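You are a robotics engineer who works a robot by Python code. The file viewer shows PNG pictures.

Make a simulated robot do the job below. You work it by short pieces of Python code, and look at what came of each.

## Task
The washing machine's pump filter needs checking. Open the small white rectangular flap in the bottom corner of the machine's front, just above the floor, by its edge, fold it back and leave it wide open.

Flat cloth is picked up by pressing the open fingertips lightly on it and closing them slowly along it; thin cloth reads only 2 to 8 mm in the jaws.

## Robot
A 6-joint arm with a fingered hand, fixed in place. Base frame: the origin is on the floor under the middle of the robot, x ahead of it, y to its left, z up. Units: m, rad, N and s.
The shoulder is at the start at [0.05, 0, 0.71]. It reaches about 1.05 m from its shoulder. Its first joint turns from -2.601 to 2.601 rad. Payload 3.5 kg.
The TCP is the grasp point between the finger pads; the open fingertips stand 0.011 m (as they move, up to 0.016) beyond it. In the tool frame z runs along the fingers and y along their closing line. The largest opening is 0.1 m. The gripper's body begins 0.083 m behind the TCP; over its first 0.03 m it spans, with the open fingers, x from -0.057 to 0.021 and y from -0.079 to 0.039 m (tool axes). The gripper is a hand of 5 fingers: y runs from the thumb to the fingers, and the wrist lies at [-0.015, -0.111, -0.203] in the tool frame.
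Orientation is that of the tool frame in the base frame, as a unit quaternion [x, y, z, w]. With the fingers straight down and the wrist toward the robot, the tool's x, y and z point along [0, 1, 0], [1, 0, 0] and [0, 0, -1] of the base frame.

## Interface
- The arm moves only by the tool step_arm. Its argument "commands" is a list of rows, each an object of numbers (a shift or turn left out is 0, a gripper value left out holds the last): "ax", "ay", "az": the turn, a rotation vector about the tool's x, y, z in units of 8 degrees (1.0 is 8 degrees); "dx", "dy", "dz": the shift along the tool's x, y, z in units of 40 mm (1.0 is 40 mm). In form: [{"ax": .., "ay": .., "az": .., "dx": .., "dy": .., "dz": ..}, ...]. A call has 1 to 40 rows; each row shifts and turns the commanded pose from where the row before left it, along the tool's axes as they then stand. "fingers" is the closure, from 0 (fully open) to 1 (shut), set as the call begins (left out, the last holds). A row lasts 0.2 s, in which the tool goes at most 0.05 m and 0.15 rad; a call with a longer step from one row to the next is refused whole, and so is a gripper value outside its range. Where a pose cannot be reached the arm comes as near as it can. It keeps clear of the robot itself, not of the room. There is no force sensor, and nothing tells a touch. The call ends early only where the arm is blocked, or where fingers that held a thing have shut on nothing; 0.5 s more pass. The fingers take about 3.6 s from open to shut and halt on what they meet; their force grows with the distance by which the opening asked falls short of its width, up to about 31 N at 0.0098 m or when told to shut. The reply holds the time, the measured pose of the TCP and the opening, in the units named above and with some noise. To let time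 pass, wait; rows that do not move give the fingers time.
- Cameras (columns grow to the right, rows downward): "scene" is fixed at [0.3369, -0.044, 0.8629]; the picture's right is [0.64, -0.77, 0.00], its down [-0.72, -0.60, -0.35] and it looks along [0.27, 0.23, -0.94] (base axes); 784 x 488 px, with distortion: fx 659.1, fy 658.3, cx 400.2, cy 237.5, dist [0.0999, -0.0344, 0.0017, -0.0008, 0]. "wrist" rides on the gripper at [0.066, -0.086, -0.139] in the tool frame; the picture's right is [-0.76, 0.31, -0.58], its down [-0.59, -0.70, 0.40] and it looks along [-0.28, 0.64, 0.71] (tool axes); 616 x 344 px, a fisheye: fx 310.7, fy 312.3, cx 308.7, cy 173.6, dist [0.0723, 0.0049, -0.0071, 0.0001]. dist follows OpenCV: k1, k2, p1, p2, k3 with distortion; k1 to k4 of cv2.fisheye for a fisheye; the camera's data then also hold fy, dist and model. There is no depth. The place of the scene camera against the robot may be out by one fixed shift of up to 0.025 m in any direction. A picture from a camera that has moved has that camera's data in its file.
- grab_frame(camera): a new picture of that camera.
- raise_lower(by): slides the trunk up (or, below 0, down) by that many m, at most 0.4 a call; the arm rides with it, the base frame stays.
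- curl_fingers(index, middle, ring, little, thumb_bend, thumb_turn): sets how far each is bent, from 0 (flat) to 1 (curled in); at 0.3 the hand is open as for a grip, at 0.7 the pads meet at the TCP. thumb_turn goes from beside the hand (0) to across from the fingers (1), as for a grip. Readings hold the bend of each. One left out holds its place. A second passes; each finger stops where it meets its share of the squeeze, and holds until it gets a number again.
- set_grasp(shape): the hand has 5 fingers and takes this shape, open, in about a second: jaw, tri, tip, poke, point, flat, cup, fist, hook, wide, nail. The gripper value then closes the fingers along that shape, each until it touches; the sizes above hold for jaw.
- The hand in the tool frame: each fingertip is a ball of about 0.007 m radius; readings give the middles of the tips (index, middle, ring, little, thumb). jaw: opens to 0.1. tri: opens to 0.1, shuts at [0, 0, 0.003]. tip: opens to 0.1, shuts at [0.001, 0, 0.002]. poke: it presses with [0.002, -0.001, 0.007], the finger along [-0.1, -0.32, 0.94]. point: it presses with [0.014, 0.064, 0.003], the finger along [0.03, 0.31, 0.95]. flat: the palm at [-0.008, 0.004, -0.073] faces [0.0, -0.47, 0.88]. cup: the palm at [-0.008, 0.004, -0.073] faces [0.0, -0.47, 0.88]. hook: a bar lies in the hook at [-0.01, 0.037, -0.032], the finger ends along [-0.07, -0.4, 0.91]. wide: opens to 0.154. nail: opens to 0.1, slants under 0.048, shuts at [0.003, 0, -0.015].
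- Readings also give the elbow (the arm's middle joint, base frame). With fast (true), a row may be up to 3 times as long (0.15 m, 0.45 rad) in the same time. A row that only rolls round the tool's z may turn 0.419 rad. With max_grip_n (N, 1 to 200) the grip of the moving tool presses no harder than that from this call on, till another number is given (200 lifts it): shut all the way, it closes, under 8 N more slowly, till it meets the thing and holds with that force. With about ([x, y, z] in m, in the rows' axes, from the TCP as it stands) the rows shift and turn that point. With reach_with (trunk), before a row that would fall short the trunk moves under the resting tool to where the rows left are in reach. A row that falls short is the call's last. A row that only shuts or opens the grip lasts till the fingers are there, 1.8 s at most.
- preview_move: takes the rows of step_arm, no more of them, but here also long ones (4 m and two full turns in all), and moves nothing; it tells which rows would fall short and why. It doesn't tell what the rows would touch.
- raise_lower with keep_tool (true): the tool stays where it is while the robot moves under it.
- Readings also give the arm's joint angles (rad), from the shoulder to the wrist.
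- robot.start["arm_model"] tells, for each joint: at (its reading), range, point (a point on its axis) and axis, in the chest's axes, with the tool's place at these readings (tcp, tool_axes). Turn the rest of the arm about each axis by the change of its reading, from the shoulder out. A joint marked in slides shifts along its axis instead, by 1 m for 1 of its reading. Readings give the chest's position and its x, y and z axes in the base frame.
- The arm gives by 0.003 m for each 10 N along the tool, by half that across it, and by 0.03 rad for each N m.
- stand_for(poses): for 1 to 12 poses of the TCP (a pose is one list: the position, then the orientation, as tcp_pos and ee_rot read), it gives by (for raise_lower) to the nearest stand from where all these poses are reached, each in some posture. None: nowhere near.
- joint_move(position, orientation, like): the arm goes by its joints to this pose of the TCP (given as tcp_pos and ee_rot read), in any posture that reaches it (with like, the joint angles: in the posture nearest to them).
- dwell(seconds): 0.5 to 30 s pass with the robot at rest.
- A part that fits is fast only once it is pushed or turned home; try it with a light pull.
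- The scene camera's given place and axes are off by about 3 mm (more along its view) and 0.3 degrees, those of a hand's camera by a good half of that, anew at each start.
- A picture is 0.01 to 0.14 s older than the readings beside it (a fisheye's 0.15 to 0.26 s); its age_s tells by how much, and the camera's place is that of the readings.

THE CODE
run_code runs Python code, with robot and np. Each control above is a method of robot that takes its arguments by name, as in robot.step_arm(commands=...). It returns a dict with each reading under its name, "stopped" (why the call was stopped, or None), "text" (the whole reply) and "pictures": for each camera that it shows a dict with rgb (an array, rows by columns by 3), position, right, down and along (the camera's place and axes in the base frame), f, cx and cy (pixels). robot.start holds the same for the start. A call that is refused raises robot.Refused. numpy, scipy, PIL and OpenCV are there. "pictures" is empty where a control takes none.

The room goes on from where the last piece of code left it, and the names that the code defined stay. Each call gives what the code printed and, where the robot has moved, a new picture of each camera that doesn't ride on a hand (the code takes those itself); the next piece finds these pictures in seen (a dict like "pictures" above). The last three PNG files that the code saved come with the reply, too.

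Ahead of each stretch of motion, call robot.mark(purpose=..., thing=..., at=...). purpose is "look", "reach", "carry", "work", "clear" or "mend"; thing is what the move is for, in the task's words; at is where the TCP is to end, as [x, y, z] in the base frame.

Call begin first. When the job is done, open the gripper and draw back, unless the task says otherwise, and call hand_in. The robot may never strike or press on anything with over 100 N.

Request:
begin()

```text
The code runs in /workdir/runs/start0.
time: 0.0
tcp_pos: [0.5977, 0.1616, 0.2802]
ee_rot: [0.707, 0.707, 0.0, 0.001]
opening: 0.0996
shape: jaw
bend: [0.3, 0.3, 0.3, 0.3, 0.3, 0.98]
fingertips: [[0.0062, 0.0548, 0.0003], [-0.011, 0.0571, 0.004], [-0.0279, 0.0563, 0.0003], [-0.0436, 0.0532, -0.0214], [0.0003, -0.0582, 0.0034]]
joint angles: [-0.325, 1.114, 0.0, 0.033, -0.393, -0.527, 0.606]
elbow: [0.3999, 0.118, 0.5269]
trunk travel left (down, up): [-0.205, 0.505]
chest position: [0.001, 0.0013, 0.7096]
chest axes: [[1.0, -0.0004, -0.0005], [0.0004, 1.0, -0.001], [0.0005, 0.001, 1.0]]
at 0 s; pictures: scene
```

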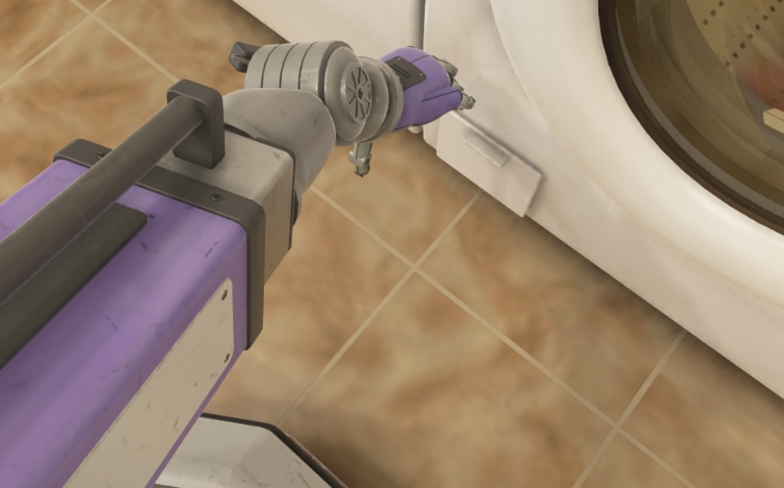

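```python
from PIL import Image
import cv2, json
print({k:v for k,v in robot.start.items() if k not in('pictures',)})
s=robot.start['pictures']['scene']
print({k:v for k,v in s.items() if k!='rgb'})
w=robot.grab_frame(camera='wrist')
print(w['text'])
w0=w['pictures']['wrist']
print({k:v for k,v in w0.items() if k!='rgb'})
Image.fromarray(w0['rgb']).resize((1232,688),Image.LANCZOS).save('w0.png')
Image.fromarray(s['rgb'][60:260,390:590]).resize((1000,1000),Image.BICUBIC).save('s0.png')
```

```text
{'stopped': None, 'text': 'time: 0.0\ntcp_pos: [0.5977, 0.1616, 0.2802]\nee_rot: [0.707, 0.707, 0.0, 0.001]\nopening: 0.0996\nshape: jaw\nbend: [0.3, 0.3, 0.3, 0.3, 0.3, 0.98]\nfingertips: [[0.0062, 0.0548, 0.0003], [-0.011, 0.0571, 0.004], [-0.0279, 0.0563, 0.0003], [-0.0436, 0.0532, -0.0214], [0.0003, -0.0582, 0.0034]]\njoint angles: [-0.325, 1.114, 0.0, 0.033, -0.393, -0.527, 0.606]\nelbow: [0.3999, 0.118, 0.5269]\ntrunk travel left (down, up): [-0.205, 0.505]\nchest position: [0.001, 0.0013, 0.7096]\nchest axes: [[1.0, -0.0004, -0.0005], [0.0004, 1.0, -0.001], [0.0005, 0.001, 1.0]]', 'time': 0.0, 'tcp_pos': [0.5977, 0.1616, 0.2802], 'ee_rot': [0.707, 0.707, 0.0, 0.001], 'opening': 0.0996, 'shape': 'jaw', 'bend': [0.3, 0.3, 0.3, 0.3, 0.3, 0.98], 'fingertips': [[0.0062, 0.0548, 0.0003], [-0.011, 0.0571, 0.004], [-0.0279, 0.0563, 0.0003], [-0.0436, 0.0532, -0.0214], [0.0003, -0.0582, 0.0034]], 'joint angles': [-0.325, 1.114, 0.0, 0.033, -0.393, -0.527, 0.606], 'elbow': [0.3999, 0.118, 0.5269], 'trunk travel left (down, up)': [-0.205, 0.505], 'chest position': [0.001, 0.0013, 0.7096], 'chest axes': [[1.0, -0.0004, -0.0005], [0.0004, 1.0, -0.001], [0.0005, 0.001, 1.0]], 'arm_model': {'at': [-0.32498, 1.11422, 0.0, 0.03299, -0.392, -0.52779, 0.60615], 'range': [[-2.56563, 2.56563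], [0.66323, 2.40855], [0.0, 0.0], [0.0, 0.33161], [-2.86234, 2.86234], [-2.00713, 2.00713], [-3.00197, 3.00197]], 'point': [[0.0497, -0.0006, -0.1297], [0.0496, -0.0007, 0.0003], [0.3559, 0.1026, -0.1581], [0.4011, 0.1179, -0.1815], [0.4011, 0.1179, -0.1815], [0.4862, 0.1466, -0.2255], [0.5253, 0.1466, -0.2774]], 'axis': [[0.0005, 0.001, -1.0], [0.3194, -0.9476, -0.0008], [0.0, 0.0, 0.0], [0.8508, 0.2871, -0.4402], [0.8508, 0.2871, -0.4402], [0.4546, -0.8223, 0.3422], [0.6022, 0.0006, -0.7983]], 'slides': [False, False, False, True, False, False, False], 'tcp': [0.5975, 0.1618, -0.4284], 'tool_axes': [[0.0004, 1.0, 0.0011], [1.0, -0.0004, 0.0005], [0.0005, 0.0011, -1.0]]}}
{'position': array([ 0.3369, -0.044 ,  0.8629]), 'right': array([ 0.6418, -0.7669,  0.    ]), 'down': array([-0.7174, -0.6004, -0.3534]), 'along': array([ 0.271 ,  0.2268, -0.9355]), 'f': 659.1, 'cx': 400.2, 'cy': 237.5, 'fy': 658.3, 'dist': array([ 0.0999, -0.0344,  0.0017, -0.0008,  0.    ]), 'model': 'radial', 'age_s': 0.127}
taken
{'position': array([0.5114, 0.2285, 0.4194]), 'right': array([ 0.3059, -0.7569,  0.5776]), 'down': array([-0.7049, -0.5878, -0.3969]), 'along': array([ 0.6399, -0.2858, -0.7133]), 'f': 310.7, 'cx': 308.7, 'cy': 173.6, 'fy': 312.3, 'dist': array([ 0.0723,  0.0049, -0.0071,  0.0001]), 'model': 'fisheye', 'age_s': 0.249}
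at 0 s; pictures: w0.png, s0.png
```

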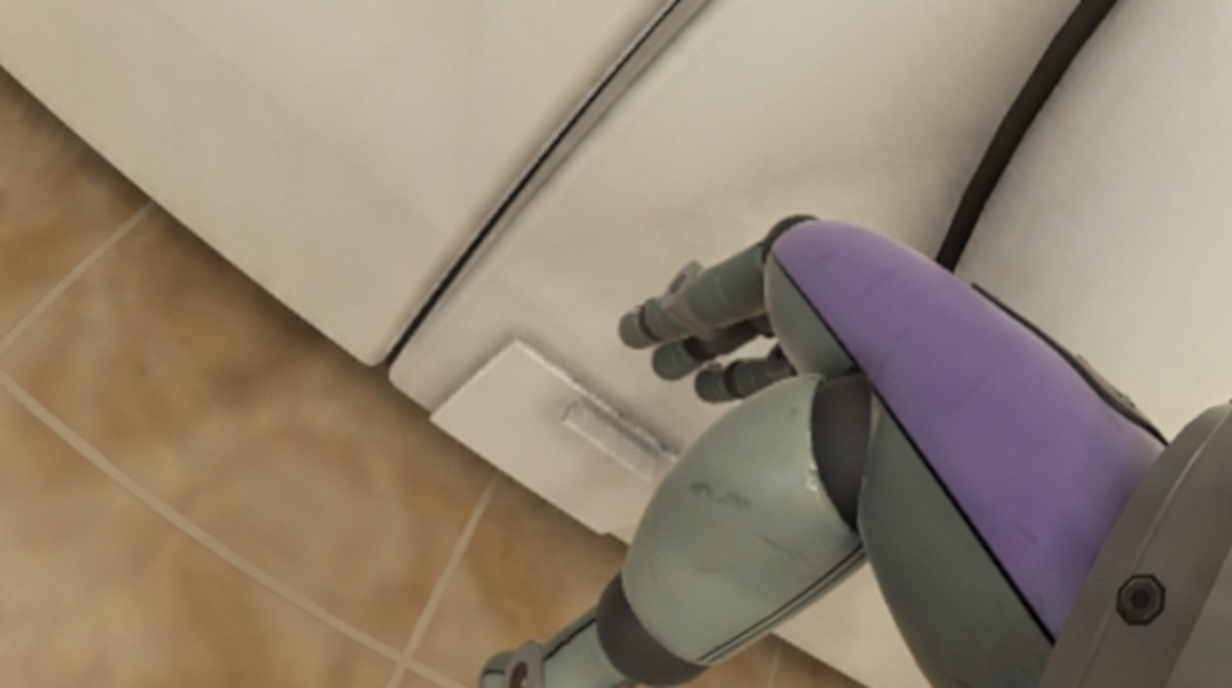

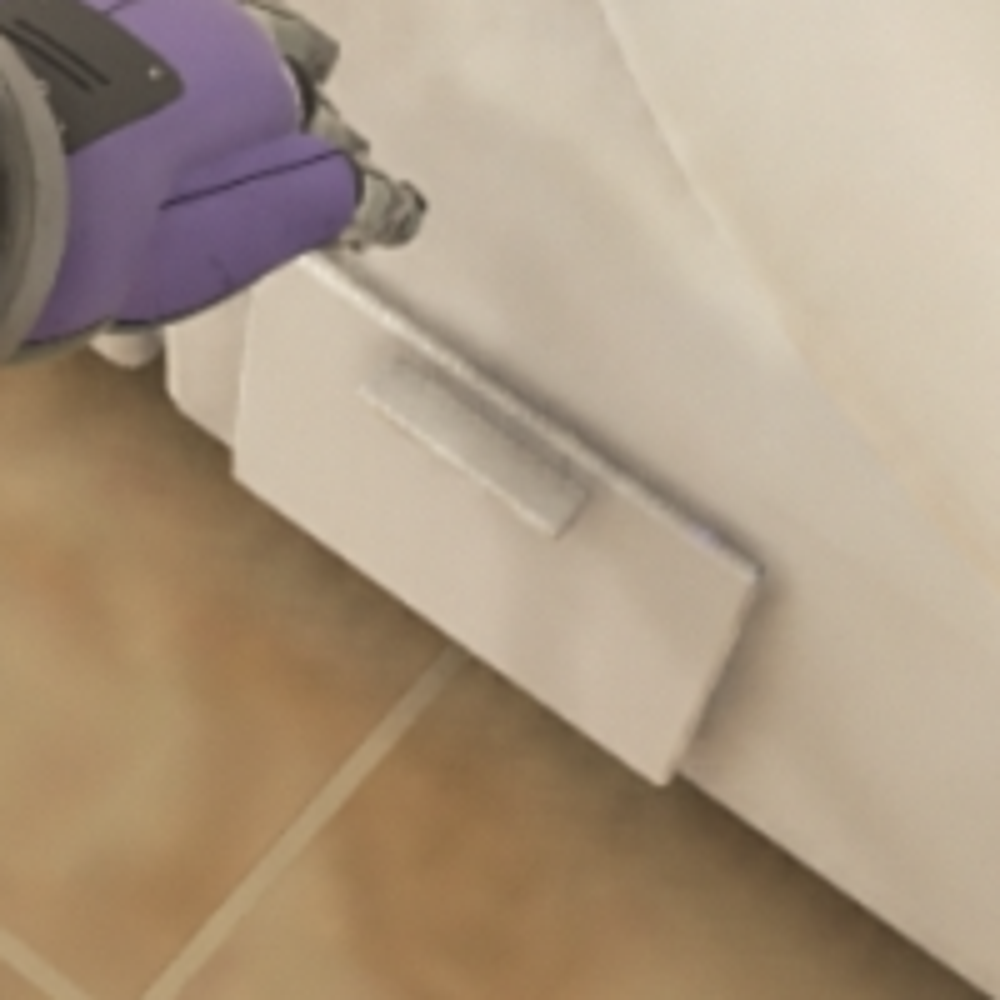

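```python
def avg(cam,n=8):
    fr=[robot.grab_frame(camera=cam)['pictures'][cam] for i in range(n)]
    p=dict(fr[-1]); p['rgb']=np.mean([f['rgb'].astype(float) for f in fr],0)
    for k in('position','right','down','along'): p[k]=np.mean([f[k] for f in fr],0)
    return p
def crop(p,x0,y0,x1,y1,name,sc=8,enh=True,grid=10,pts=None):
    im=np.array(p['rgb'],float)[y0:y1,x0:x1]
    if enh:
        lo,hi=np.percentile(im,enh if enh is not True else 2),np.percentile(im,99.8); im=np.clip((im-lo)/(hi-lo),0,1)*255
    im=cv2.resize(im.astype(np.float32),None,fx=sc,fy=sc,interpolation=cv2.INTER_CUBIC).clip(0,255).astype(np.uint8).copy()
    for x in range((x0//grid+1)*grid,x1,grid):
        X=int((x-x0+.5)*sc); cv2.line(im,(X,0),(X,8),(255,0,0),1); cv2.putText(im,str(x),(X-12,20),0,0.38,(255,0,0),1)
    for y in range((y0//grid+1)*grid,y1,grid):
        Y=int((y-y0+.5)*sc); cv2.line(im,(0,Y),(8,Y),(255,0,0),1); cv2.putText(im,str(y),(10,Y+4),0,0.38,(255,0,0),1)
    if pts is not None:
        for (u,v) in pts: cv2.circle(im,(int((u-x0+.5)*sc),int((v-y0+.5)*sc)),3,(0,0,255),-1)
    Image.fromarray(im).save(name)
S0=avg('scene');W0=avg('wrist')
crop(S0,425,100,555,230,'s0.png',8,enh=20)
crop(W0,200,150,350,290,'w0.png',7,enh=25)
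```

```text
at 0 s; pictures: s0.png, w0.png
```

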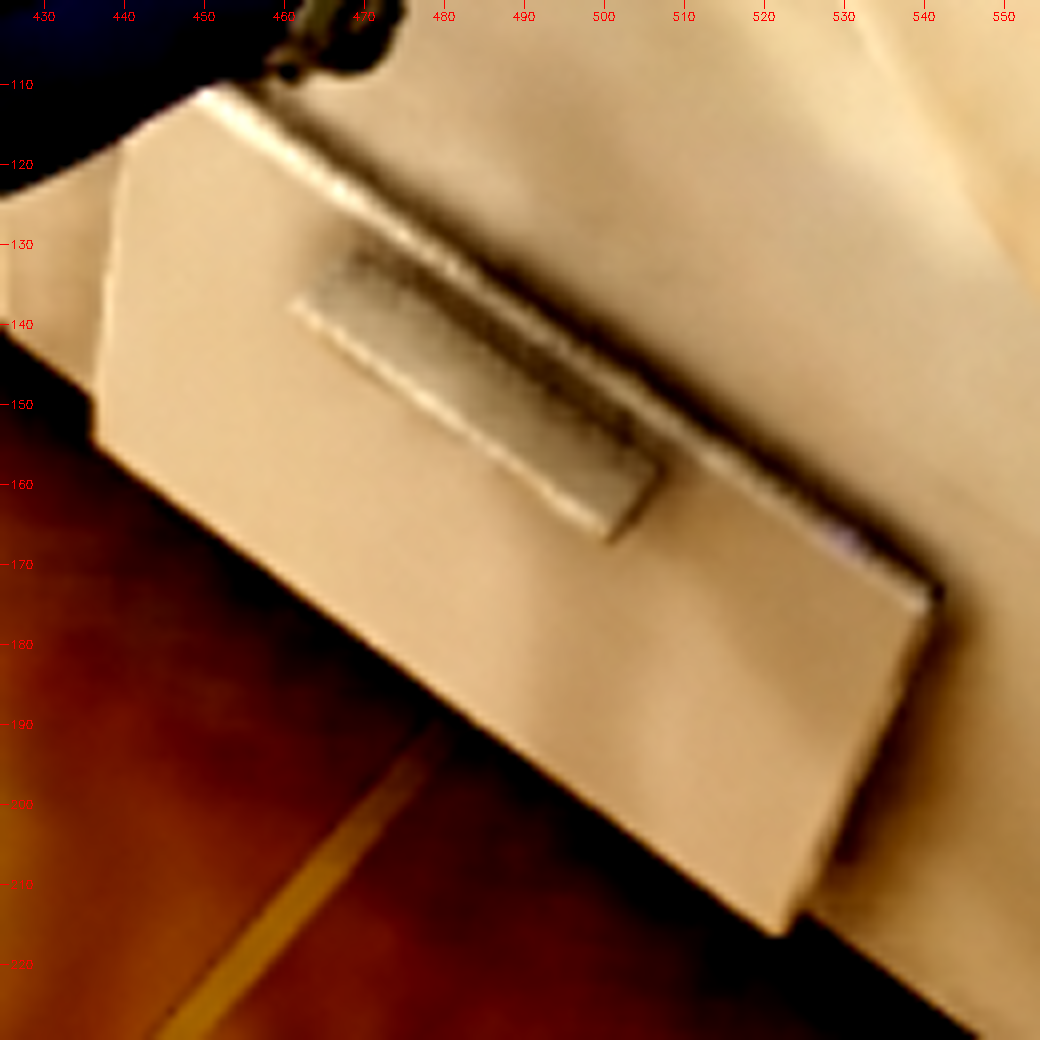

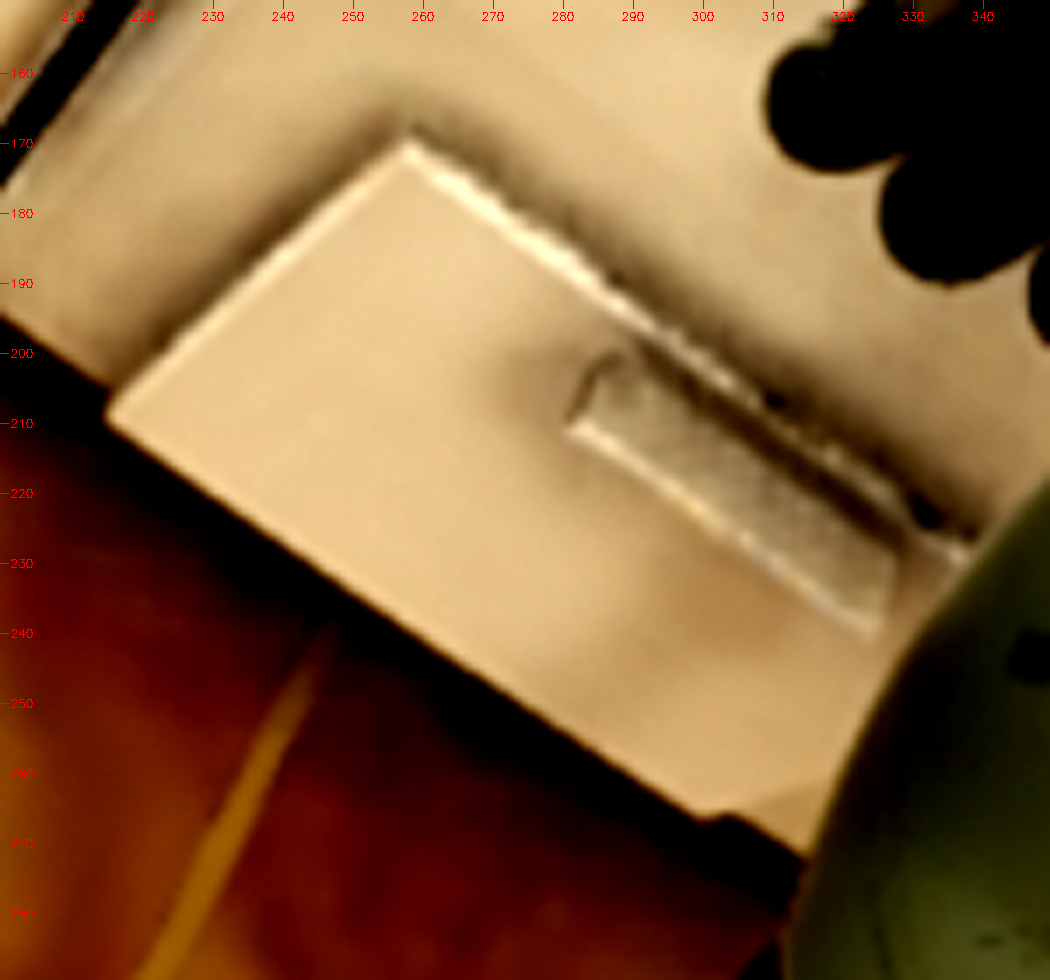

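```python
from scipy.spatial.transform import Rotation as Rot
from scipy.optimize import least_squares
def Kof(p): return np.array([[p['f'],0,p['cx']],[0,p['fy'],p['cy']],[0,0,1.]])
def Rof(p):
    R=np.array([p['right'],p['down'],p['along']]).T; U,_,V=np.linalg.svd(R); return U@V
def ray(p,uv):
    a=np.array(uv,float).reshape(1,1,2)
    if p['model']=='fisheye': n=cv2.fisheye.undistortPoints(a,Kof(p),np.array(p['dist'],float))
    else: n=cv2.undistortPoints(a,Kof(p),np.array(p['dist'],float))
    d=Rof(p)@np.array([*n.ravel(),1]); return np.array(p['position'],float),d/np.linalg.norm(d)
def proj(p,X):
    X=np.atleast_2d(np.array(X,float)); c=(X-p['position'])@Rof(p)
    if p['model']=='fisheye':
        r=np.hypot(c[:,0],c[:,1]); th=np.arctan2(r,c[:,2]); k=p['dist']
        td=th*(1+k[0]*th**2+k[1]*th**4+k[2]*th**6+k[3]*th**8)
        return np.c_[p['cx']+p['f']*td*c[:,0]/r,p['cy']+p['fy']*td*c[:,1]/r]
    return cv2.projectPoints(c,np.zeros(3),np.zeros(3),Kof(p),np.array(p['dist'],float))[0].reshape(-1,2)
def tri(*obs):
    A=np.zeros((3,3));b=np.zeros(3);rs=[ray(p,uv) for p,uv in obs]
    for o,d in rs: M=np.eye(3)-np.outer(d,d);A+=M;b+=M@o
    X=np.linalg.solve(A,b); return X,[np.round((np.eye(3)-np.outer(d,d))@(o-X),4) for o,d in rs]
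def onz(p,uv,z=0):
    o,d=ray(p,uv); return o+d*(z-o[2])/d[2]
np.set_printoptions(precision=4,suppress=True)
pairs={'BL':((436,155),(214.5,209.5)),'BR':((521.5,217),(300,267)),'lipL':((460.5,137.5),(280.5,210.5)),'lipR':((500,167),(324.5,240.5)),'lipRin':((506.5,157.5),(328,229.5))}
for k,(a,b) in pairs.items(): print(k,*tri((S0,a),(W0,b)))
print('cross',onz(S0,(414.5,267)),onz(W0,(201,331)),tri((S0,(414.5,267)),(W0,(201,331))))
print(onz(S0,(618,427)),onz(S0,(90,14)),onz(W0,(0,185)))
crop(S0,385,240,445,295,'s0.png',10,enh=1)
crop(W0,170,290,240,344,'w0.png',10,enh=1)
crop(S0,330,30,490,190,'s1.png',6,enh=1)
```

```text
BL [0.6829 0.1851 0.0764] [array([0.0026, 0.0003, 0.0012]), array([-0.0026, -0.0003, -0.0012])]
BR [0.6859 0.0455 0.0696] [array([0.0032, 0.0002, 0.0014]), array([-0.0032, -0.0002, -0.0014])]
lipL [0.6699 0.1455 0.1833] [array([0.0038, 0.0009, 0.0021]), array([-0.0038, -0.0009, -0.0021])]
lipR [0.6709 0.0881 0.1811] [array([0.0029, 0.0006, 0.0015]), array([-0.0029, -0.0006, -0.0015])]
lipRin [0.6842 0.0892 0.1825] [array([0.0033, 0.0008, 0.0018]), array([-0.0033, -0.0008, -0.0018])]
cross [0.5662 0.1222 0.    ] [0.5578 0.1113 0.    ] (array([0.5571, 0.1178, 0.0261]), [array([ 0.0021, -0.0007,  0.0004]), array([-0.0021,  0.0007, -0.0004])])
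[ 0.5676 -0.204   0.    ] [0.5632 0.7744 0.    ] [0.5639 0.4253 0.    ]
at 0 s; pictures: s0.png, w0.png, s1.png
```

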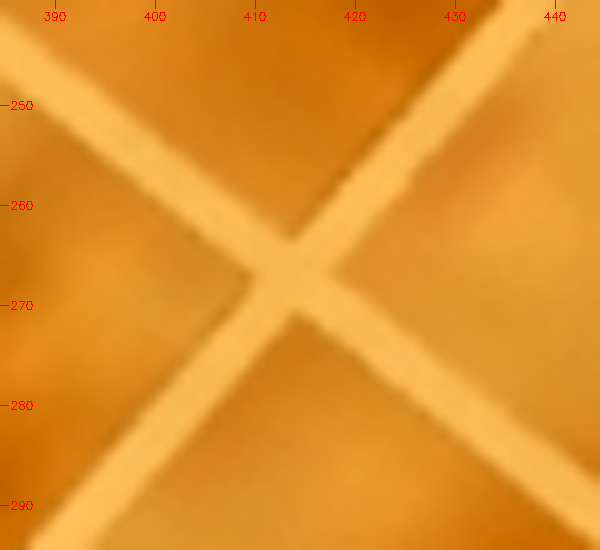

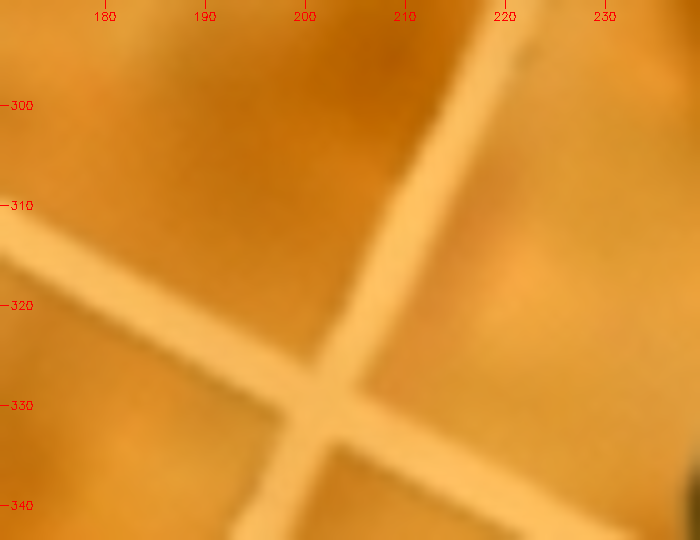

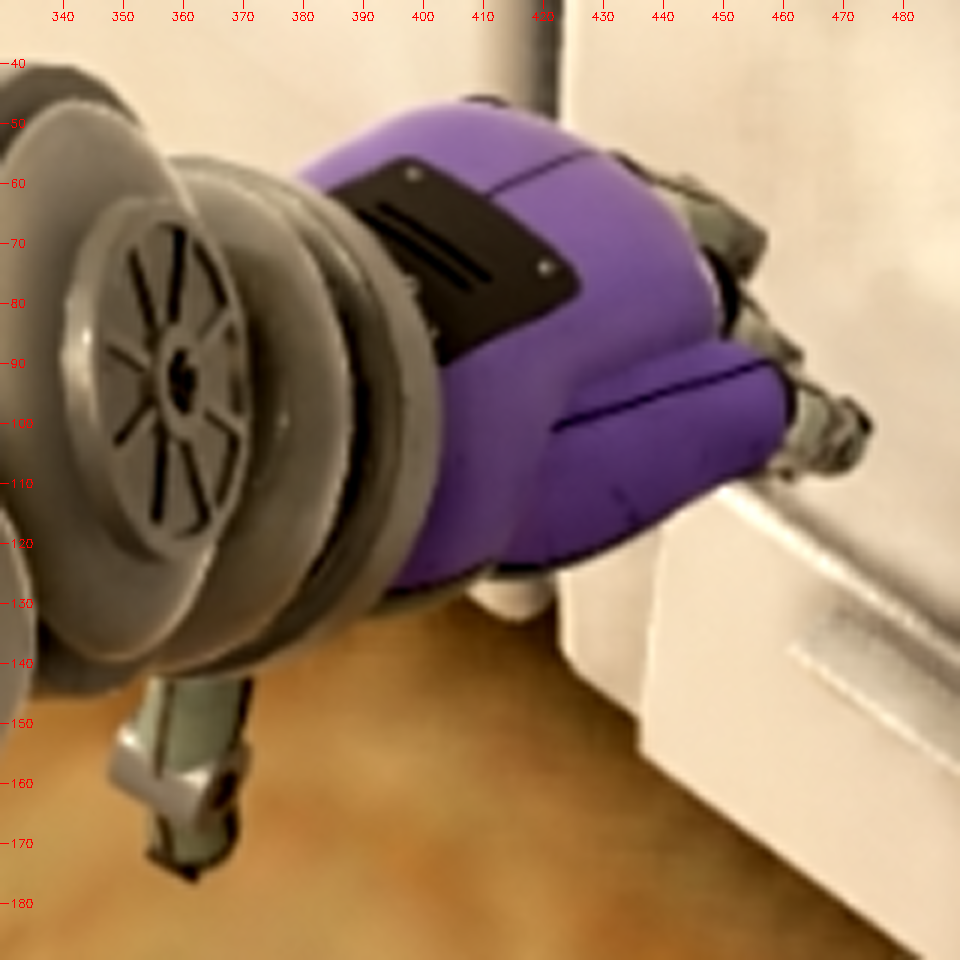

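```python
st=robot.start
R0=Rot.from_quat(st['ee_rot']).as_matrix();P0=np.array(st['tcp_pos'])
tips=P0+np.array(st['fingertips'])@R0.T
print(tips,proj(S0,tips),proj(W0,tips))
def adj(p,t,r):
    q=dict(p);q['position']=p['position']+t;M=Rot.from_rotvec(r).as_matrix()
    for k in('right','down','along'):q[k]=M@p[k]
    return q
# flap model: origin = bottom front centre; yaw; width; height; lip: width, depth, z, y off
def model(m):
    x,y,z,yaw,wd,h,lw,ld,lz=m
    ey=np.array([-np.sin(yaw),np.cos(yaw),0]);ex=np.array([np.cos(yaw),np.sin(yaw),0]);ez=np.array([0,0,1.]);o=np.array([x,y,z])
    return dict(BL=o+ey*wd/2,BR=o-ey*wd/2,TL=o+ey*wd/2+ez*h,TR=o-ey*wd/2+ez*h,lipL=o+ey*lw/2-ex*ld+ez*lz,lipR=o-ey*lw/2-ex*ld+ez*lz,lipRin=o-ey*lw/2+ez*lz,lipLin=o+ey*lw/2+ez*lz)
obsS=dict(BL=(436,155),BR=(521.5,217),lipL=(460.7,137.2),lipR=(500,166.3),lipRin=(506.5,157.5),TR=(539.5,176))
obsW=dict(BL=(214.8,210),BR=(300,267),lipL=(281.5,210.3),lipR=(324.7,239.8),lipRin=(328,229.5),TL=(257.3,172.5),lipLin=(287.5,201))
def res(v):
    S=adj(S0,v[0:3],v[3:6]);W=adj(W0,v[6:9],v[9:12]);M=model(v[12:21]);c=np.array([v[21],v[22],0])
    r=[v[0:3]/.015,v[3:6]/.004,v[6:9]/.002,v[9:12]/.003]
    for k,u in obsS.items(): r.append((proj(S,M[k])[0]-u)/.7)
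    for k,u in obsW.items(): r.append((proj(W,M[k])[0]-u)/.7)
    r.append((proj(S,c)[0]-(414,267))/.5);r.append((proj(W,c)[0]-(201.7,330.2))/.5)
    r.append((proj(S,tips[4])[0]-(361.5,168))/1.5)
    t=np.array([v[23],v[24],0])
    r.append((proj(S,c-t)[0]-(618,427))/1.5);r.append((proj(S,c+2*t)[0]-(90,14))/1.5)
    r.append((proj(W,c+t)[0]-(-7,181))/4)
    return np.concatenate(r)
v0=np.r_[np.zeros(12),0.684,0.115,0.06,0,0.14,0.12,0.058,0.014,0.11,0.56,0.115,0,0.326]
o=least_squares(res,v0);v=o.x;sd=np.sqrt(np.diag(np.linalg.inv(o.jac.T@o.jac)))
print(v,sd,o.fun,sep='\n')
S=adj(S0,v[0:3],v[3:6]);W=adj(W0,v[6:9],v[9:12]);M=model(v[12:21]);print(M)
crop(W0,290,120,420,220,'w0.png',8,enh=1,pts=proj(W0,tips))
crop(W0,0,90,100,230,'w1.png',6,enh=1)
```

```text
[[0.6525 0.1678 0.28  ]
 [0.6548 0.1506 0.2763]
 [0.654  0.1337 0.28  ]
 [0.6509 0.118  0.3017]
 [0.5395 0.1619 0.2767]] [[439.291   93.865 ]
 [453.57   103.6429]
 [466.4196 111.4078]
 [479.2176 110.6043]
 [371.9129 174.8513]] [[321.5371 160.875 ]
 [337.6318 175.7627]
 [358.0791 188.5794]
 [395.2874 193.4802]
 [260.1738 331.9062]]
[ 0.0021 -0.0137 -0.0017  0.0028  0.0042 -0.0013  0.0027  0.0004  0.0007
 -0.0005 -0.0022  0.001   0.6949  0.1088  0.0518  0.0004  0.1449  0.1229
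  0.0578  0.0138  0.1148  0.5635  0.1108 -0.0007  0.3258]
[0.0034 0.0032 0.0053 0.0028 0.0035 0.0037 0.0015 0.0015 0.0019 0.0025
 0.0027 0.0029 0.0019 0.0016 0.0025 0.006  0.0013 0.0016 0.0008 0.0006
 0.0015 0.0016 0.0017 0.0015 0.0024]
[ 0.1371 -0.9132 -0.1163  0.7013  1.0416 -0.3151  1.3674  0.1766  0.3581
 -0.1561 -0.7363  0.3378 -0.7309 -0.5839 -0.6385 -0.2815  0.6838  1.1922
  0.2931 -0.6744  1.1504  0.2709 -0.647  -0.05   -0.1931  0.6773  0.1396
  0.178   1.1699  0.219  -0.3474  0.486  -0.1212  0.3464 -0.1744 -0.4168
 -0.6777 -1.213  -0.3513  0.296   0.3875 -0.5607  0.6246 -0.8917 -0.2551
  0.3456 -0.0935  0.1266 -0.2994  0.367 ]
{'BL': array([0.6948, 0.1812, 0.0518]), 'BR': array([0.6949, 0.0363, 0.0518]), 'TL': array([0.6948, 0.1812, 0.1747]), 'TR': array([0.6949, 0.0363, 0.1747]), 'lipL': array([0.6811, 0.1377, 0.1666]), 'lipR': array([0.6811, 0.0799, 0.1666]), 'lipRin': array([0.6949, 0.0799, 0.1666]), 'lipLin': array([0.6949, 0.1377, 0.1666])}
at 0 s; pictures: w0.png, w1.png
```

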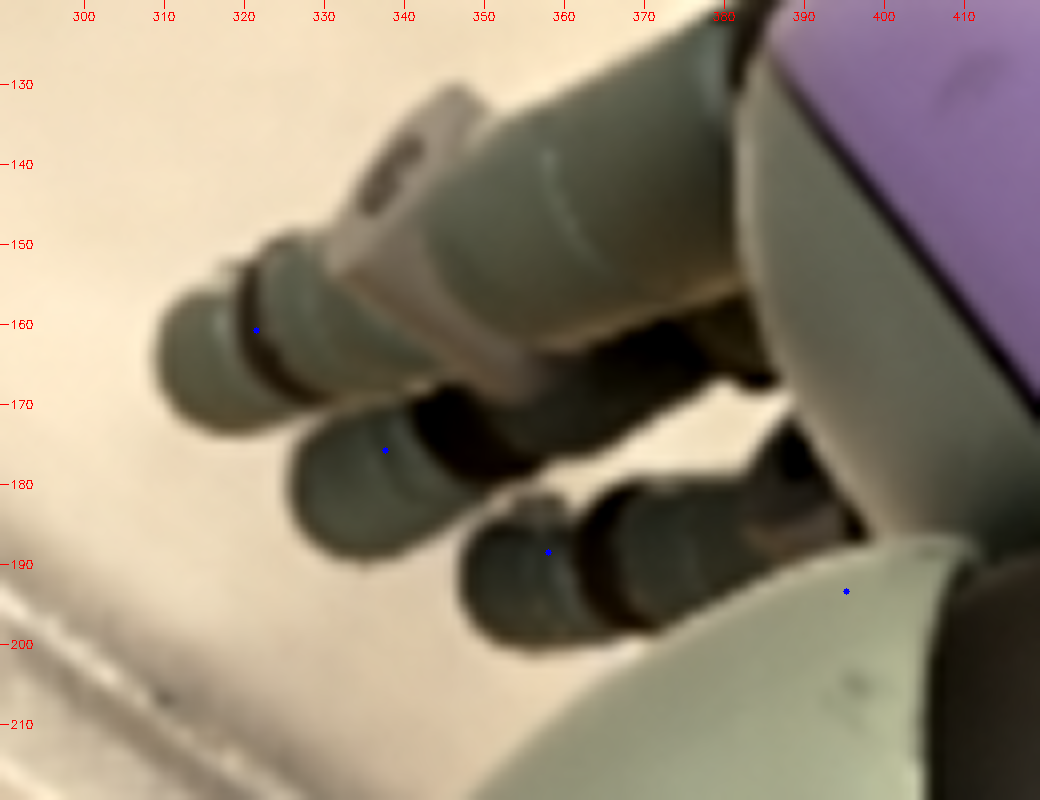

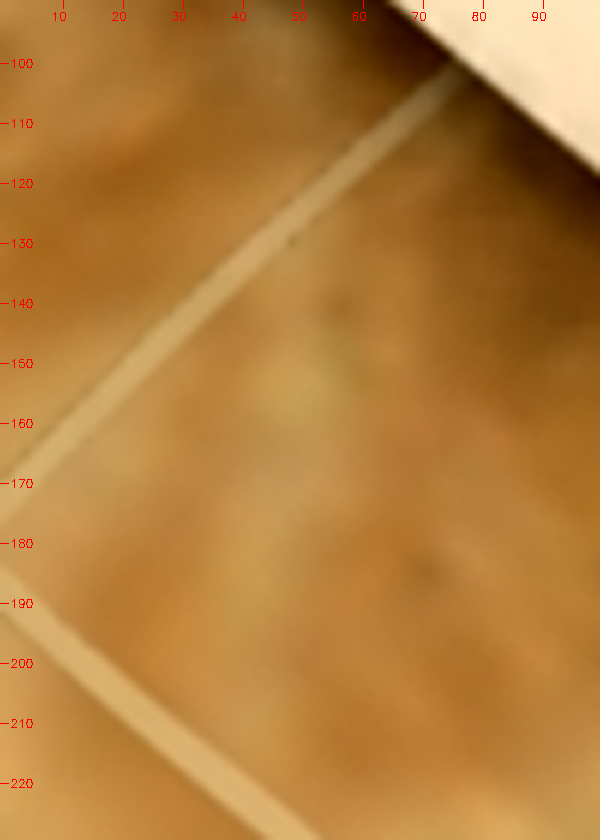

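```python
Rd=np.array([[0,1,0],[1,0,0],[0,0,-1.]]).T
qd=Rot.from_matrix(Rd).as_quat()
tipT=np.array([0.014,0.062,-0.004])
def tcp_for(ball,R=Rd,tip=None): return np.array(ball)-R@(tipT if tip is None else tip)
balls=[(0.683,0.109,0.195),(0.687,0.109,0.17),(0.62,0.109,0.145),(0.59,0.109,0.06),(0.595,0.109,0.025)]
print(robot.stand_for(poses=[[*map(float,tcp_for(b)),*map(float,qd)] for b in balls])['text'])
def rows_for(poses,P,R):
    rows=[]
    for p,r in poses:
        d=R.T@(np.array(p)-P)/0.04; a=Rot.from_matrix(R.T@r).as_rotvec()/np.radians(8)
        rows.append(dict(dx=float(d[0]),dy=float(d[1]),dz=float(d[2]),ax=float(a[0]),ay=float(a[1]),az=float(a[2])));P=np.array(p);R=r
    return rows
print(robot.preview_move(commands=rows_for([(tcp_for(b),Rd) for b in balls],P0,R0))['text'])
# machine face and door bulge
def onx(p,uv,x):
    o,d=ray(p,uv); return o+d*(x-o[0])/d[0]
for uv in [(490,0),(511,62),(550,130),(600,190),(700,270),(784,312)]: print(uv,onx(S,uv,0.70))
for uv in [(525,213.5),(784,400),(436,149.5),(541.5,173.5)]: print(uv,onx(S,uv,0.701))
for uv in [(203,414),(275,426),(345,487)]: print(uv,onz(S,uv,0.1),onz(S,uv,0.2))
```

```text
by: None
would fall short: row 3, 4, 5 (row 3: the arm would meet the robot's body; short by 0.059 m and 0.0 rad; no clear posture reaches the last pose from here; with reach_with the robot looks for a place from which the rows are in reach)
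fingertips at the last pose, as now bent (base frame): [[0.588, 0.102, 0.022], [0.59, 0.085, 0.018], [0.59, 0.068, 0.022], [0.586, 0.053, 0.043], [0.475, 0.096, 0.019]]
(490, 0) [0.7    0.1429 0.3814]
(511, 62) [0.7    0.1081 0.3218]
(550, 130) [0.7    0.0466 0.2606]
(600, 190) [ 0.7    -0.0286  0.2175]
(700, 270) [ 0.7    -0.157   0.1969]
(784, 312) [ 0.7    -0.2352  0.2214]
(525, 213.5) [0.701  0.0348 0.0542]
(784, 400) [ 0.701  -0.3322  0.0517]
(436, 149.5) [0.701  0.1853 0.0527]
(541.5, 173.5) [0.701  0.0364 0.1713]
(203, 414) [0.2568 0.1625 0.1   ] [0.2676 0.1336 0.2   ]
(275, 426) [0.2976 0.0923 0.1   ] [0.303  0.0726 0.2   ]
(345, 487) [ 0.3005 -0.0084  0.1   ] [ 0.3056 -0.0149  0.2   ]
at 0 s; pictures: scene
```

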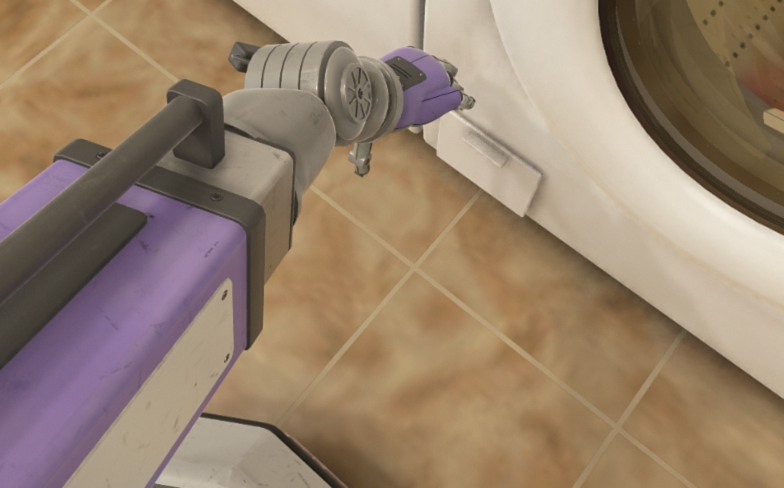

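```python
am=robot.start['arm_model']
def fk(q,chest=np.array([0.001,0.0013,0.7096])):
    T=np.eye(4);pts=[]
    for i in range(7):
        a=np.array(am['axis'][i],float);p=np.array(am['point'][i]);d=q[i]-am['at'][i];Ti=np.eye(4)
        pts.append(T[:3,:3]@p+T[:3,3]+chest)
        if np.linalg.norm(a)>0:
            a/=np.linalg.norm(a)
            if am['slides'][i]: Ti[:3,3]=a*d
            else: r=Rot.from_rotvec(a*d).as_matrix();Ti[:3,:3]=r;Ti[:3,3]=p-r@p
        T=T@Ti
    return T[:3,:3]@np.array(am['tcp'])+T[:3,3]+chest,T[:3,:3]@np.array(am['tool_axes']).T,pts
def ik(P,R,dz=0,q0=None):
    q0=np.array(am['at']) if q0 is None else q0
    def f(q):
        p,r,_=fk(q,np.array([0.001,0.0013,0.7096+dz]));return np.r_[p-P,0.3*Rot.from_matrix(r.T@R).as_rotvec(),q[2]]
    return least_squares(f,q0).x
def Rt(pitch,yaw=0,roll=0):  # pitch>0: fingers lean toward the machine
    return Rot.from_euler('z',yaw,degrees=True).as_matrix()@Rot.from_euler('x',roll,degrees=True).as_matrix()@Rot.from_euler('y',-pitch,degrees=True).as_matrix()@Rd
for pit in (0,-10,-20,-30,-40):
  for b in balls[1:]:
    R=Rt(pit);P=tcp_for(b,R)
    print(pit,b,ik(P,R).round(2),robot.stand_for(poses=[[*map(float,P),*map(float,Rot.from_matrix(R).as_quat())]])['text'],'|',robot.preview_move(commands=rows_for([(P,R)],P0,R0))['text'].split('\n')[0][:150])
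```

```text
0 (0.687, 0.109, 0.17) [-0.17  0.94  0.    0.1  -0.33 -0.32  0.45] by: 0.0 | every row is in reach
0 (0.62, 0.109, 0.145) [-0.2   0.83  0.    0.07 -0.54 -0.23  0.69] by: -0.1 | would fall short: row 1 (row 1: the arm would meet the robot's body; short by 0.067 m and 0.0 rad; the last pose is in reach with the trunk moved by -
0 (0.59, 0.109, 0.06) [-0.21  0.69 -0.    0.11 -1.15 -0.14  1.31] by: None | would fall short: row 1 (row 1: the arm would meet the robot's body; short by 0.16 m and 0.0 rad; no clear posture reaches the last pose from here; wi
0 (0.595, 0.109, 0.025) [-0.21  0.66 -0.    0.14 -1.36 -0.13  1.52] by: None | would fall short: row 1 (row 1: the arm would meet the robot's body; short by 0.189 m and 0.0 rad; no clear posture reaches the last pose from here; w
-10 (0.687, 0.109, 0.17) [-0.16  1.02  0.    0.12 -0.14 -0.55  0.26] by: 0.0 | every row is in reach
-10 (0.62, 0.109, 0.145) [-0.18  0.91  0.    0.08 -0.19 -0.46  0.33] by: -0.1 | would fall short: row 1 (row 1: the arm would meet the robot's body; short by 0.014 m and 0.017 rad; the last pose is in reach with the trunk moved by
-10 (0.59, 0.109, 0.06) [-0.19  0.77  0.    0.11 -0.29 -0.32  0.44] by: None | would fall short: row 1 (row 1: the arm would meet the robot's body; short by 0.131 m and 0.105 rad; the last pose is in reach with the trunk moved by
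-10 (0.595, 0.109, 0.025) [-0.19  0.74 -0.    0.14 -0.31 -0.29  0.47] by: -0.2 | would fall short: row 1 (row 1: the arm would meet the robot's body; short by 0.164 m and 0.105 rad; the last pose is in reach with the trunk moved by
-20 (0.687, 0.109, 0.17) [-0.14  1.08 -0.    0.14 -0.06 -0.79  0.18] by: 0.0 | every row is in reach
-20 (0.62, 0.109, 0.145) [-0.17  0.99 -0.    0.1  -0.08 -0.69  0.22] by: 0.0 | every row is in reach
-20 (0.59, 0.109, 0.06) [-0.18  0.84  0.    0.13 -0.1  -0.55  0.25] by: -0.1 | would fall short: row 1 (row 1: the arm would meet the robot's body; short by 0.089 m and 0.14 rad; the last pose is in reach with the trunk moved by 
-20 (0.595, 0.109, 0.025) [-0.17  0.8   0.    0.15 -0.1  -0.52  0.26] by: -0.1 | would fall short: row 1 (row 1: the arm would meet the robot's body; short by 0.127 m and 0.175 rad; the last pose is in reach with the trunk moved by
-30 (0.687, 0.109, 0.17) [-0.13  1.13 -0.    0.17 -0.02 -1.01  0.14] by: 0.0 | every row is in reach
-30 (0.62, 0.109, 0.145) [-0.15  1.04  0.    0.13 -0.02 -0.92  0.16] by: 0.0 | every row is in reach
-30 (0.59, 0.109, 0.06) [-0.16  0.9  -0.    0.15 -0.03 -0.78  0.18] by: -0.1 | would fall short: row 1 (row 1: the arm would meet the robot's body; short by 0.026 m and 0.07 rad; the last pose is in reach with the trunk moved by 
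-30 (0.595, 0.109, 0.025) [-0.16  0.86  0.    0.18 -0.03 -0.74  0.18] by: -0.1 | would fall short: row 1 (row 1: the arm would meet the robot's body; short by 0.074 m and 0.157 rad; the last pose is in reach with the trunk moved by
-40 (0.687, 0.109, 0.17) [-0.12  1.16 -0.    0.21  0.01 -1.21  0.12] by: -0.2 | every row is in reach
-40 (0.62, 0.109, 0.145) [-0.14  1.08  0.    0.16  0.01 -1.14  0.14] by: 0.0 | every row is in reach
-40 (0.59, 0.109, 0.06) [-0.15  0.95  0.    0.18  0.01 -1.    0.14] by: -0.1 | every row is in reach
-40 (0.595, 0.109, 0.025) [-0.15  0.91  0.    0.21  0.01 -0.97  0.14] by: -0.1 | would fall short: row 1 (row 1: the arm would meet the robot's body; short by 0.007 m and 0.017 rad; the last pose is in reach with the trunk moved by
at 0 s; pictures: scene
```

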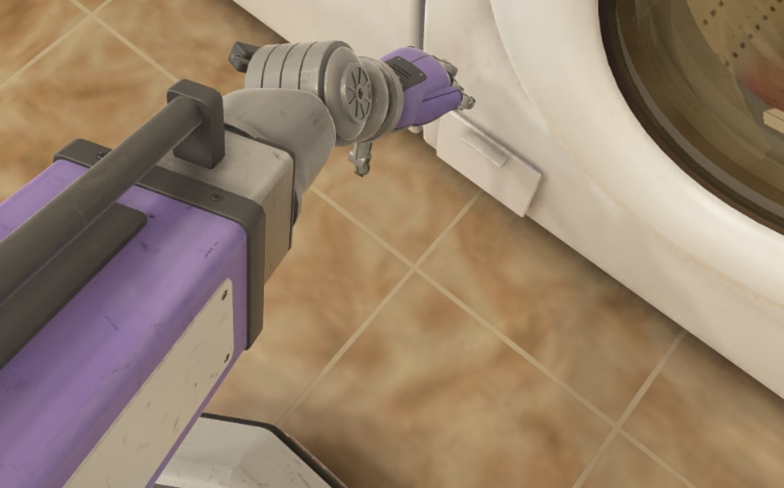

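```python
robot.mark(purpose="reach",thing="edge of the pump filter flap",at=[0.625,0.095,0.170])
r=robot.set_grasp(shape='point');print(r['text'])
r=robot.raise_lower(by=-0.08);print(r['text'])
S1=avg('scene');W1=avg('wrist')
print(S1['position'],W1['position'])
def state(r):
    R=Rot.from_quat(r['ee_rot']).as_matrix();P=np.array(r['tcp_pos']);return P,R,P+np.array(r['fingertips'])@R.T
P,R,tips1=state(r);print(tips1)
Mp=np.array(list(M.values()))
print(proj(W1,Mp))
crop(W1,0,0,616,344,'w1.png',2,enh=False,grid=50,pts=proj(W1,np.r_[Mp,tips1]))
```

```text
time: 1.6
tcp_pos: [0.5977, 0.1621, 0.2804]
ee_rot: [0.707, 0.707, -0.001, 0.0]
opening: 0.0002
shape: point
bend: [0.24, 0.96, 0.95, 0.94, 0.94, 0.58]
fingertips: [[0.0149, 0.0654, -0.0055], [-0.01, -0.0183, -0.0377], [-0.0233, -0.0201, -0.0428], [-0.0355, -0.0168, -0.0446], [0.0189, 0.0326, -0.0249]]
joint angles: [-0.326, 1.115, 0.0, 0.033, -0.394, -0.531, 0.607]
elbow: [0.4009, 0.121, 0.5292]
trunk travel left (down, up): [-0.205, 0.505]
chest position: [0.001, 0.0013, 0.7096]
chest axes: [[1.0, 0.0, -0.0005], [0.0, 1.0, -0.001], [0.0005, 0.001, 1.0]]
time: 3.2
tcp_pos: [0.5983, 0.1631, 0.201]
ee_rot: [0.708, 0.707, -0.001, 0.0]
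opening: 0.0002
shape: point
bend: [0.25, 1.0, 0.99, 1.0, 1.0, 0.87]
fingertips: [[0.0141, 0.0629, -0.0028], [-0.0095, -0.0195, -0.0448], [-0.0233, -0.0217, -0.0503], [-0.0345, -0.0195, -0.0558], [0.018, 0.03, -0.0242]]
joint angles: [-0.325, 1.115, 0.0, 0.033, -0.393, -0.531, 0.607]
elbow: [0.402, 0.1183, 0.4494]
trunk travel left (down, up): [-0.125, 0.585]
chest position: [0.0012, -0.0005, 0.6295]
chest axes: [[1.0, 0.0, -0.0005], [0.0, 1.0, -0.001], [0.0005, 0.001, 1.0]]
[ 0.3369 -0.044   0.8629] [0.5133 0.2281 0.339 ]
[[0.6612 0.1771 0.2037]
 [0.5788 0.1537 0.2458]
 [0.5766 0.1399 0.2514]
 [0.5788 0.1287 0.2569]
 [0.6284 0.1811 0.2251]]
[[239.7657 186.2997]
 [336.5448 254.4071]
 [303.6365 129.5974]
 [417.8848 226.0815]
 [332.8484 178.0401]
 [379.85   215.9847]
 [382.2954 204.1208]
 [336.9712 166.4686]]
at 3 s; pictures: scene, w1.png
```

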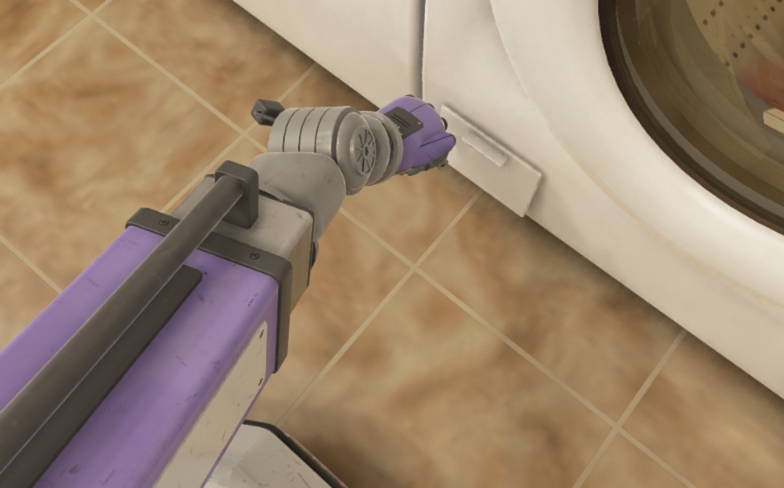

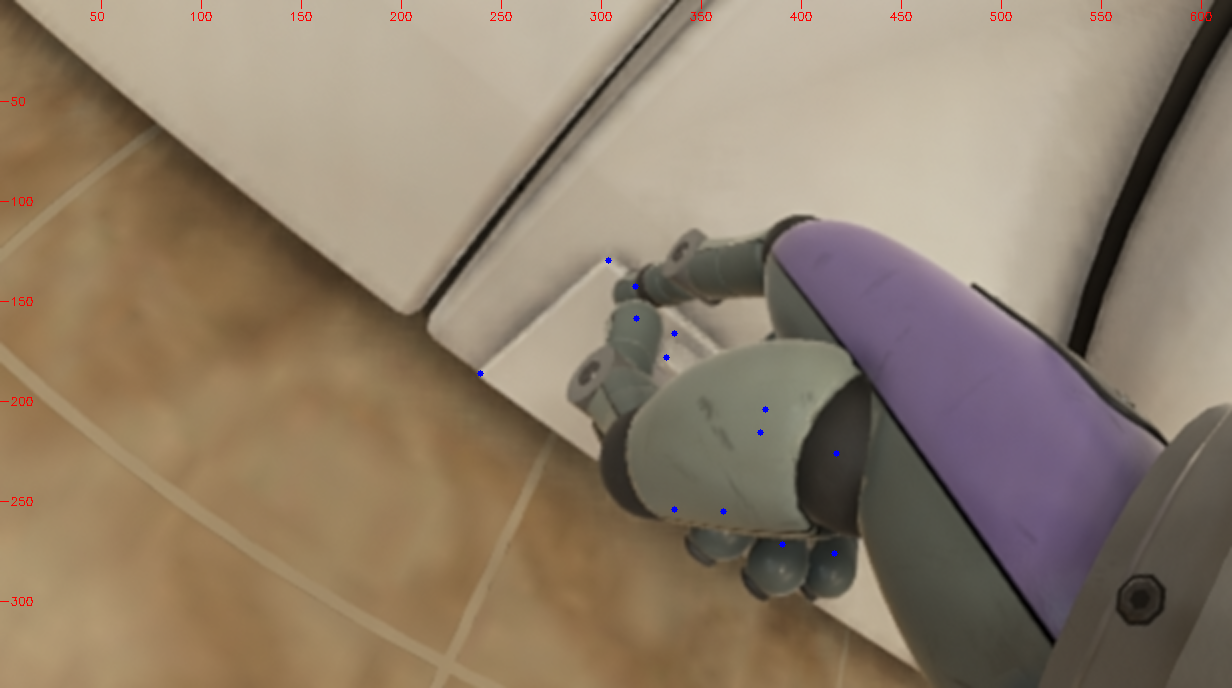

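```python
tipT=np.array([0.0141,0.0629,-0.0028])
def go(poses,**kw):
    global Pc,Rc,r
    r=robot.step_arm(commands=rows_for(poses,Pc,Rc),**kw);Pc,Rc=np.array(poses[-1][0]),poses[-1][1]
    P,R,t=state(r)
    print(r['stopped'],'| cmd',Pc,'meas',P,'rot err',Rot.from_matrix(R@Rc.T).as_rotvec(),'\nball',t[0],'cmd ball',Pc+Rc@tipT,'tip',r['fingertips'][0],r['bend'],r['joint angles'],r['chest position'])
    return r
def ease(n): 
    s=np.arange(1,n+1)/n; return s*s*(3-2*s)
Pc,Rc=P.copy(),R.copy()
tgt=tcp_for((0.684,0.109,0.186))
poses=[(Pc+(tgt-Pc)*s,Rd) for s in ease(6)]
print(robot.preview_move(commands=rows_for(poses,Pc,Rc))['text'])
r=go(poses);print(r['text'])
S2=avg('scene');W2=avg('wrist');P,R,tips2=state(r)
crop(W2,0,0,616,344,'w1.png',2,enh=False,grid=50,pts=proj(W2,np.r_[Mp,tips2]))
crop(W2,220,70,370,200,'w2.png',8,enh=15)
```

```text
every row is in reach
fingertips at the last pose, as now bent (base frame): [[0.683, 0.108, 0.186], [0.601, 0.084, 0.228], [0.598, 0.071, 0.233], [0.601, 0.06, 0.238], [0.65, 0.112, 0.208]]
None | cmd [0.6211 0.0949 0.1832] meas [0.6197 0.0923 0.1831] rot err [-0.0014  0.0014  0.    ] 
ball [0.6826 0.1064 0.1858] cmd ball [0.684 0.109 0.186] tip [0.0141, 0.0629, -0.0028] [0.25, 1.0, 0.99, 1.0, 1.0, 0.87] [-0.168, 1.089, 0.0, 0.045, -0.23, -0.461, 0.342] [0.0012, -0.0006, 0.6295]
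time: 5.0
tcp_pos: [0.6197, 0.0923, 0.1831]
ee_rot: [0.707, 0.707, -0.001, 0.0]
opening: 0.0002
shape: point
bend: [0.25, 1.0, 0.99, 1.0, 1.0, 0.87]
fingertips: [[0.0141, 0.0629, -0.0028], [-0.0095, -0.0195, -0.0448], [-0.0233, -0.0217, -0.0503], [-0.0345, -0.0195, -0.0558], [0.018, 0.03, -0.0242]]
joint angles: [-0.168, 1.089, 0.0, 0.045, -0.23, -0.461, 0.342]
elbow: [0.4236, 0.0618, 0.4306]
joints allow a turn about the tool's z of: [2.793, 0.0]
trunk travel left (down, up): [-0.125, 0.585]
chest position: [0.0012, -0.0006, 0.6295]
chest axes: [[1.0, 0.0, -0.0006], [0.0, 1.0, -0.0009], [0.0006, 0.0009, 1.0]]
at 5 s; pictures: scene, w1.png, w2.png
```

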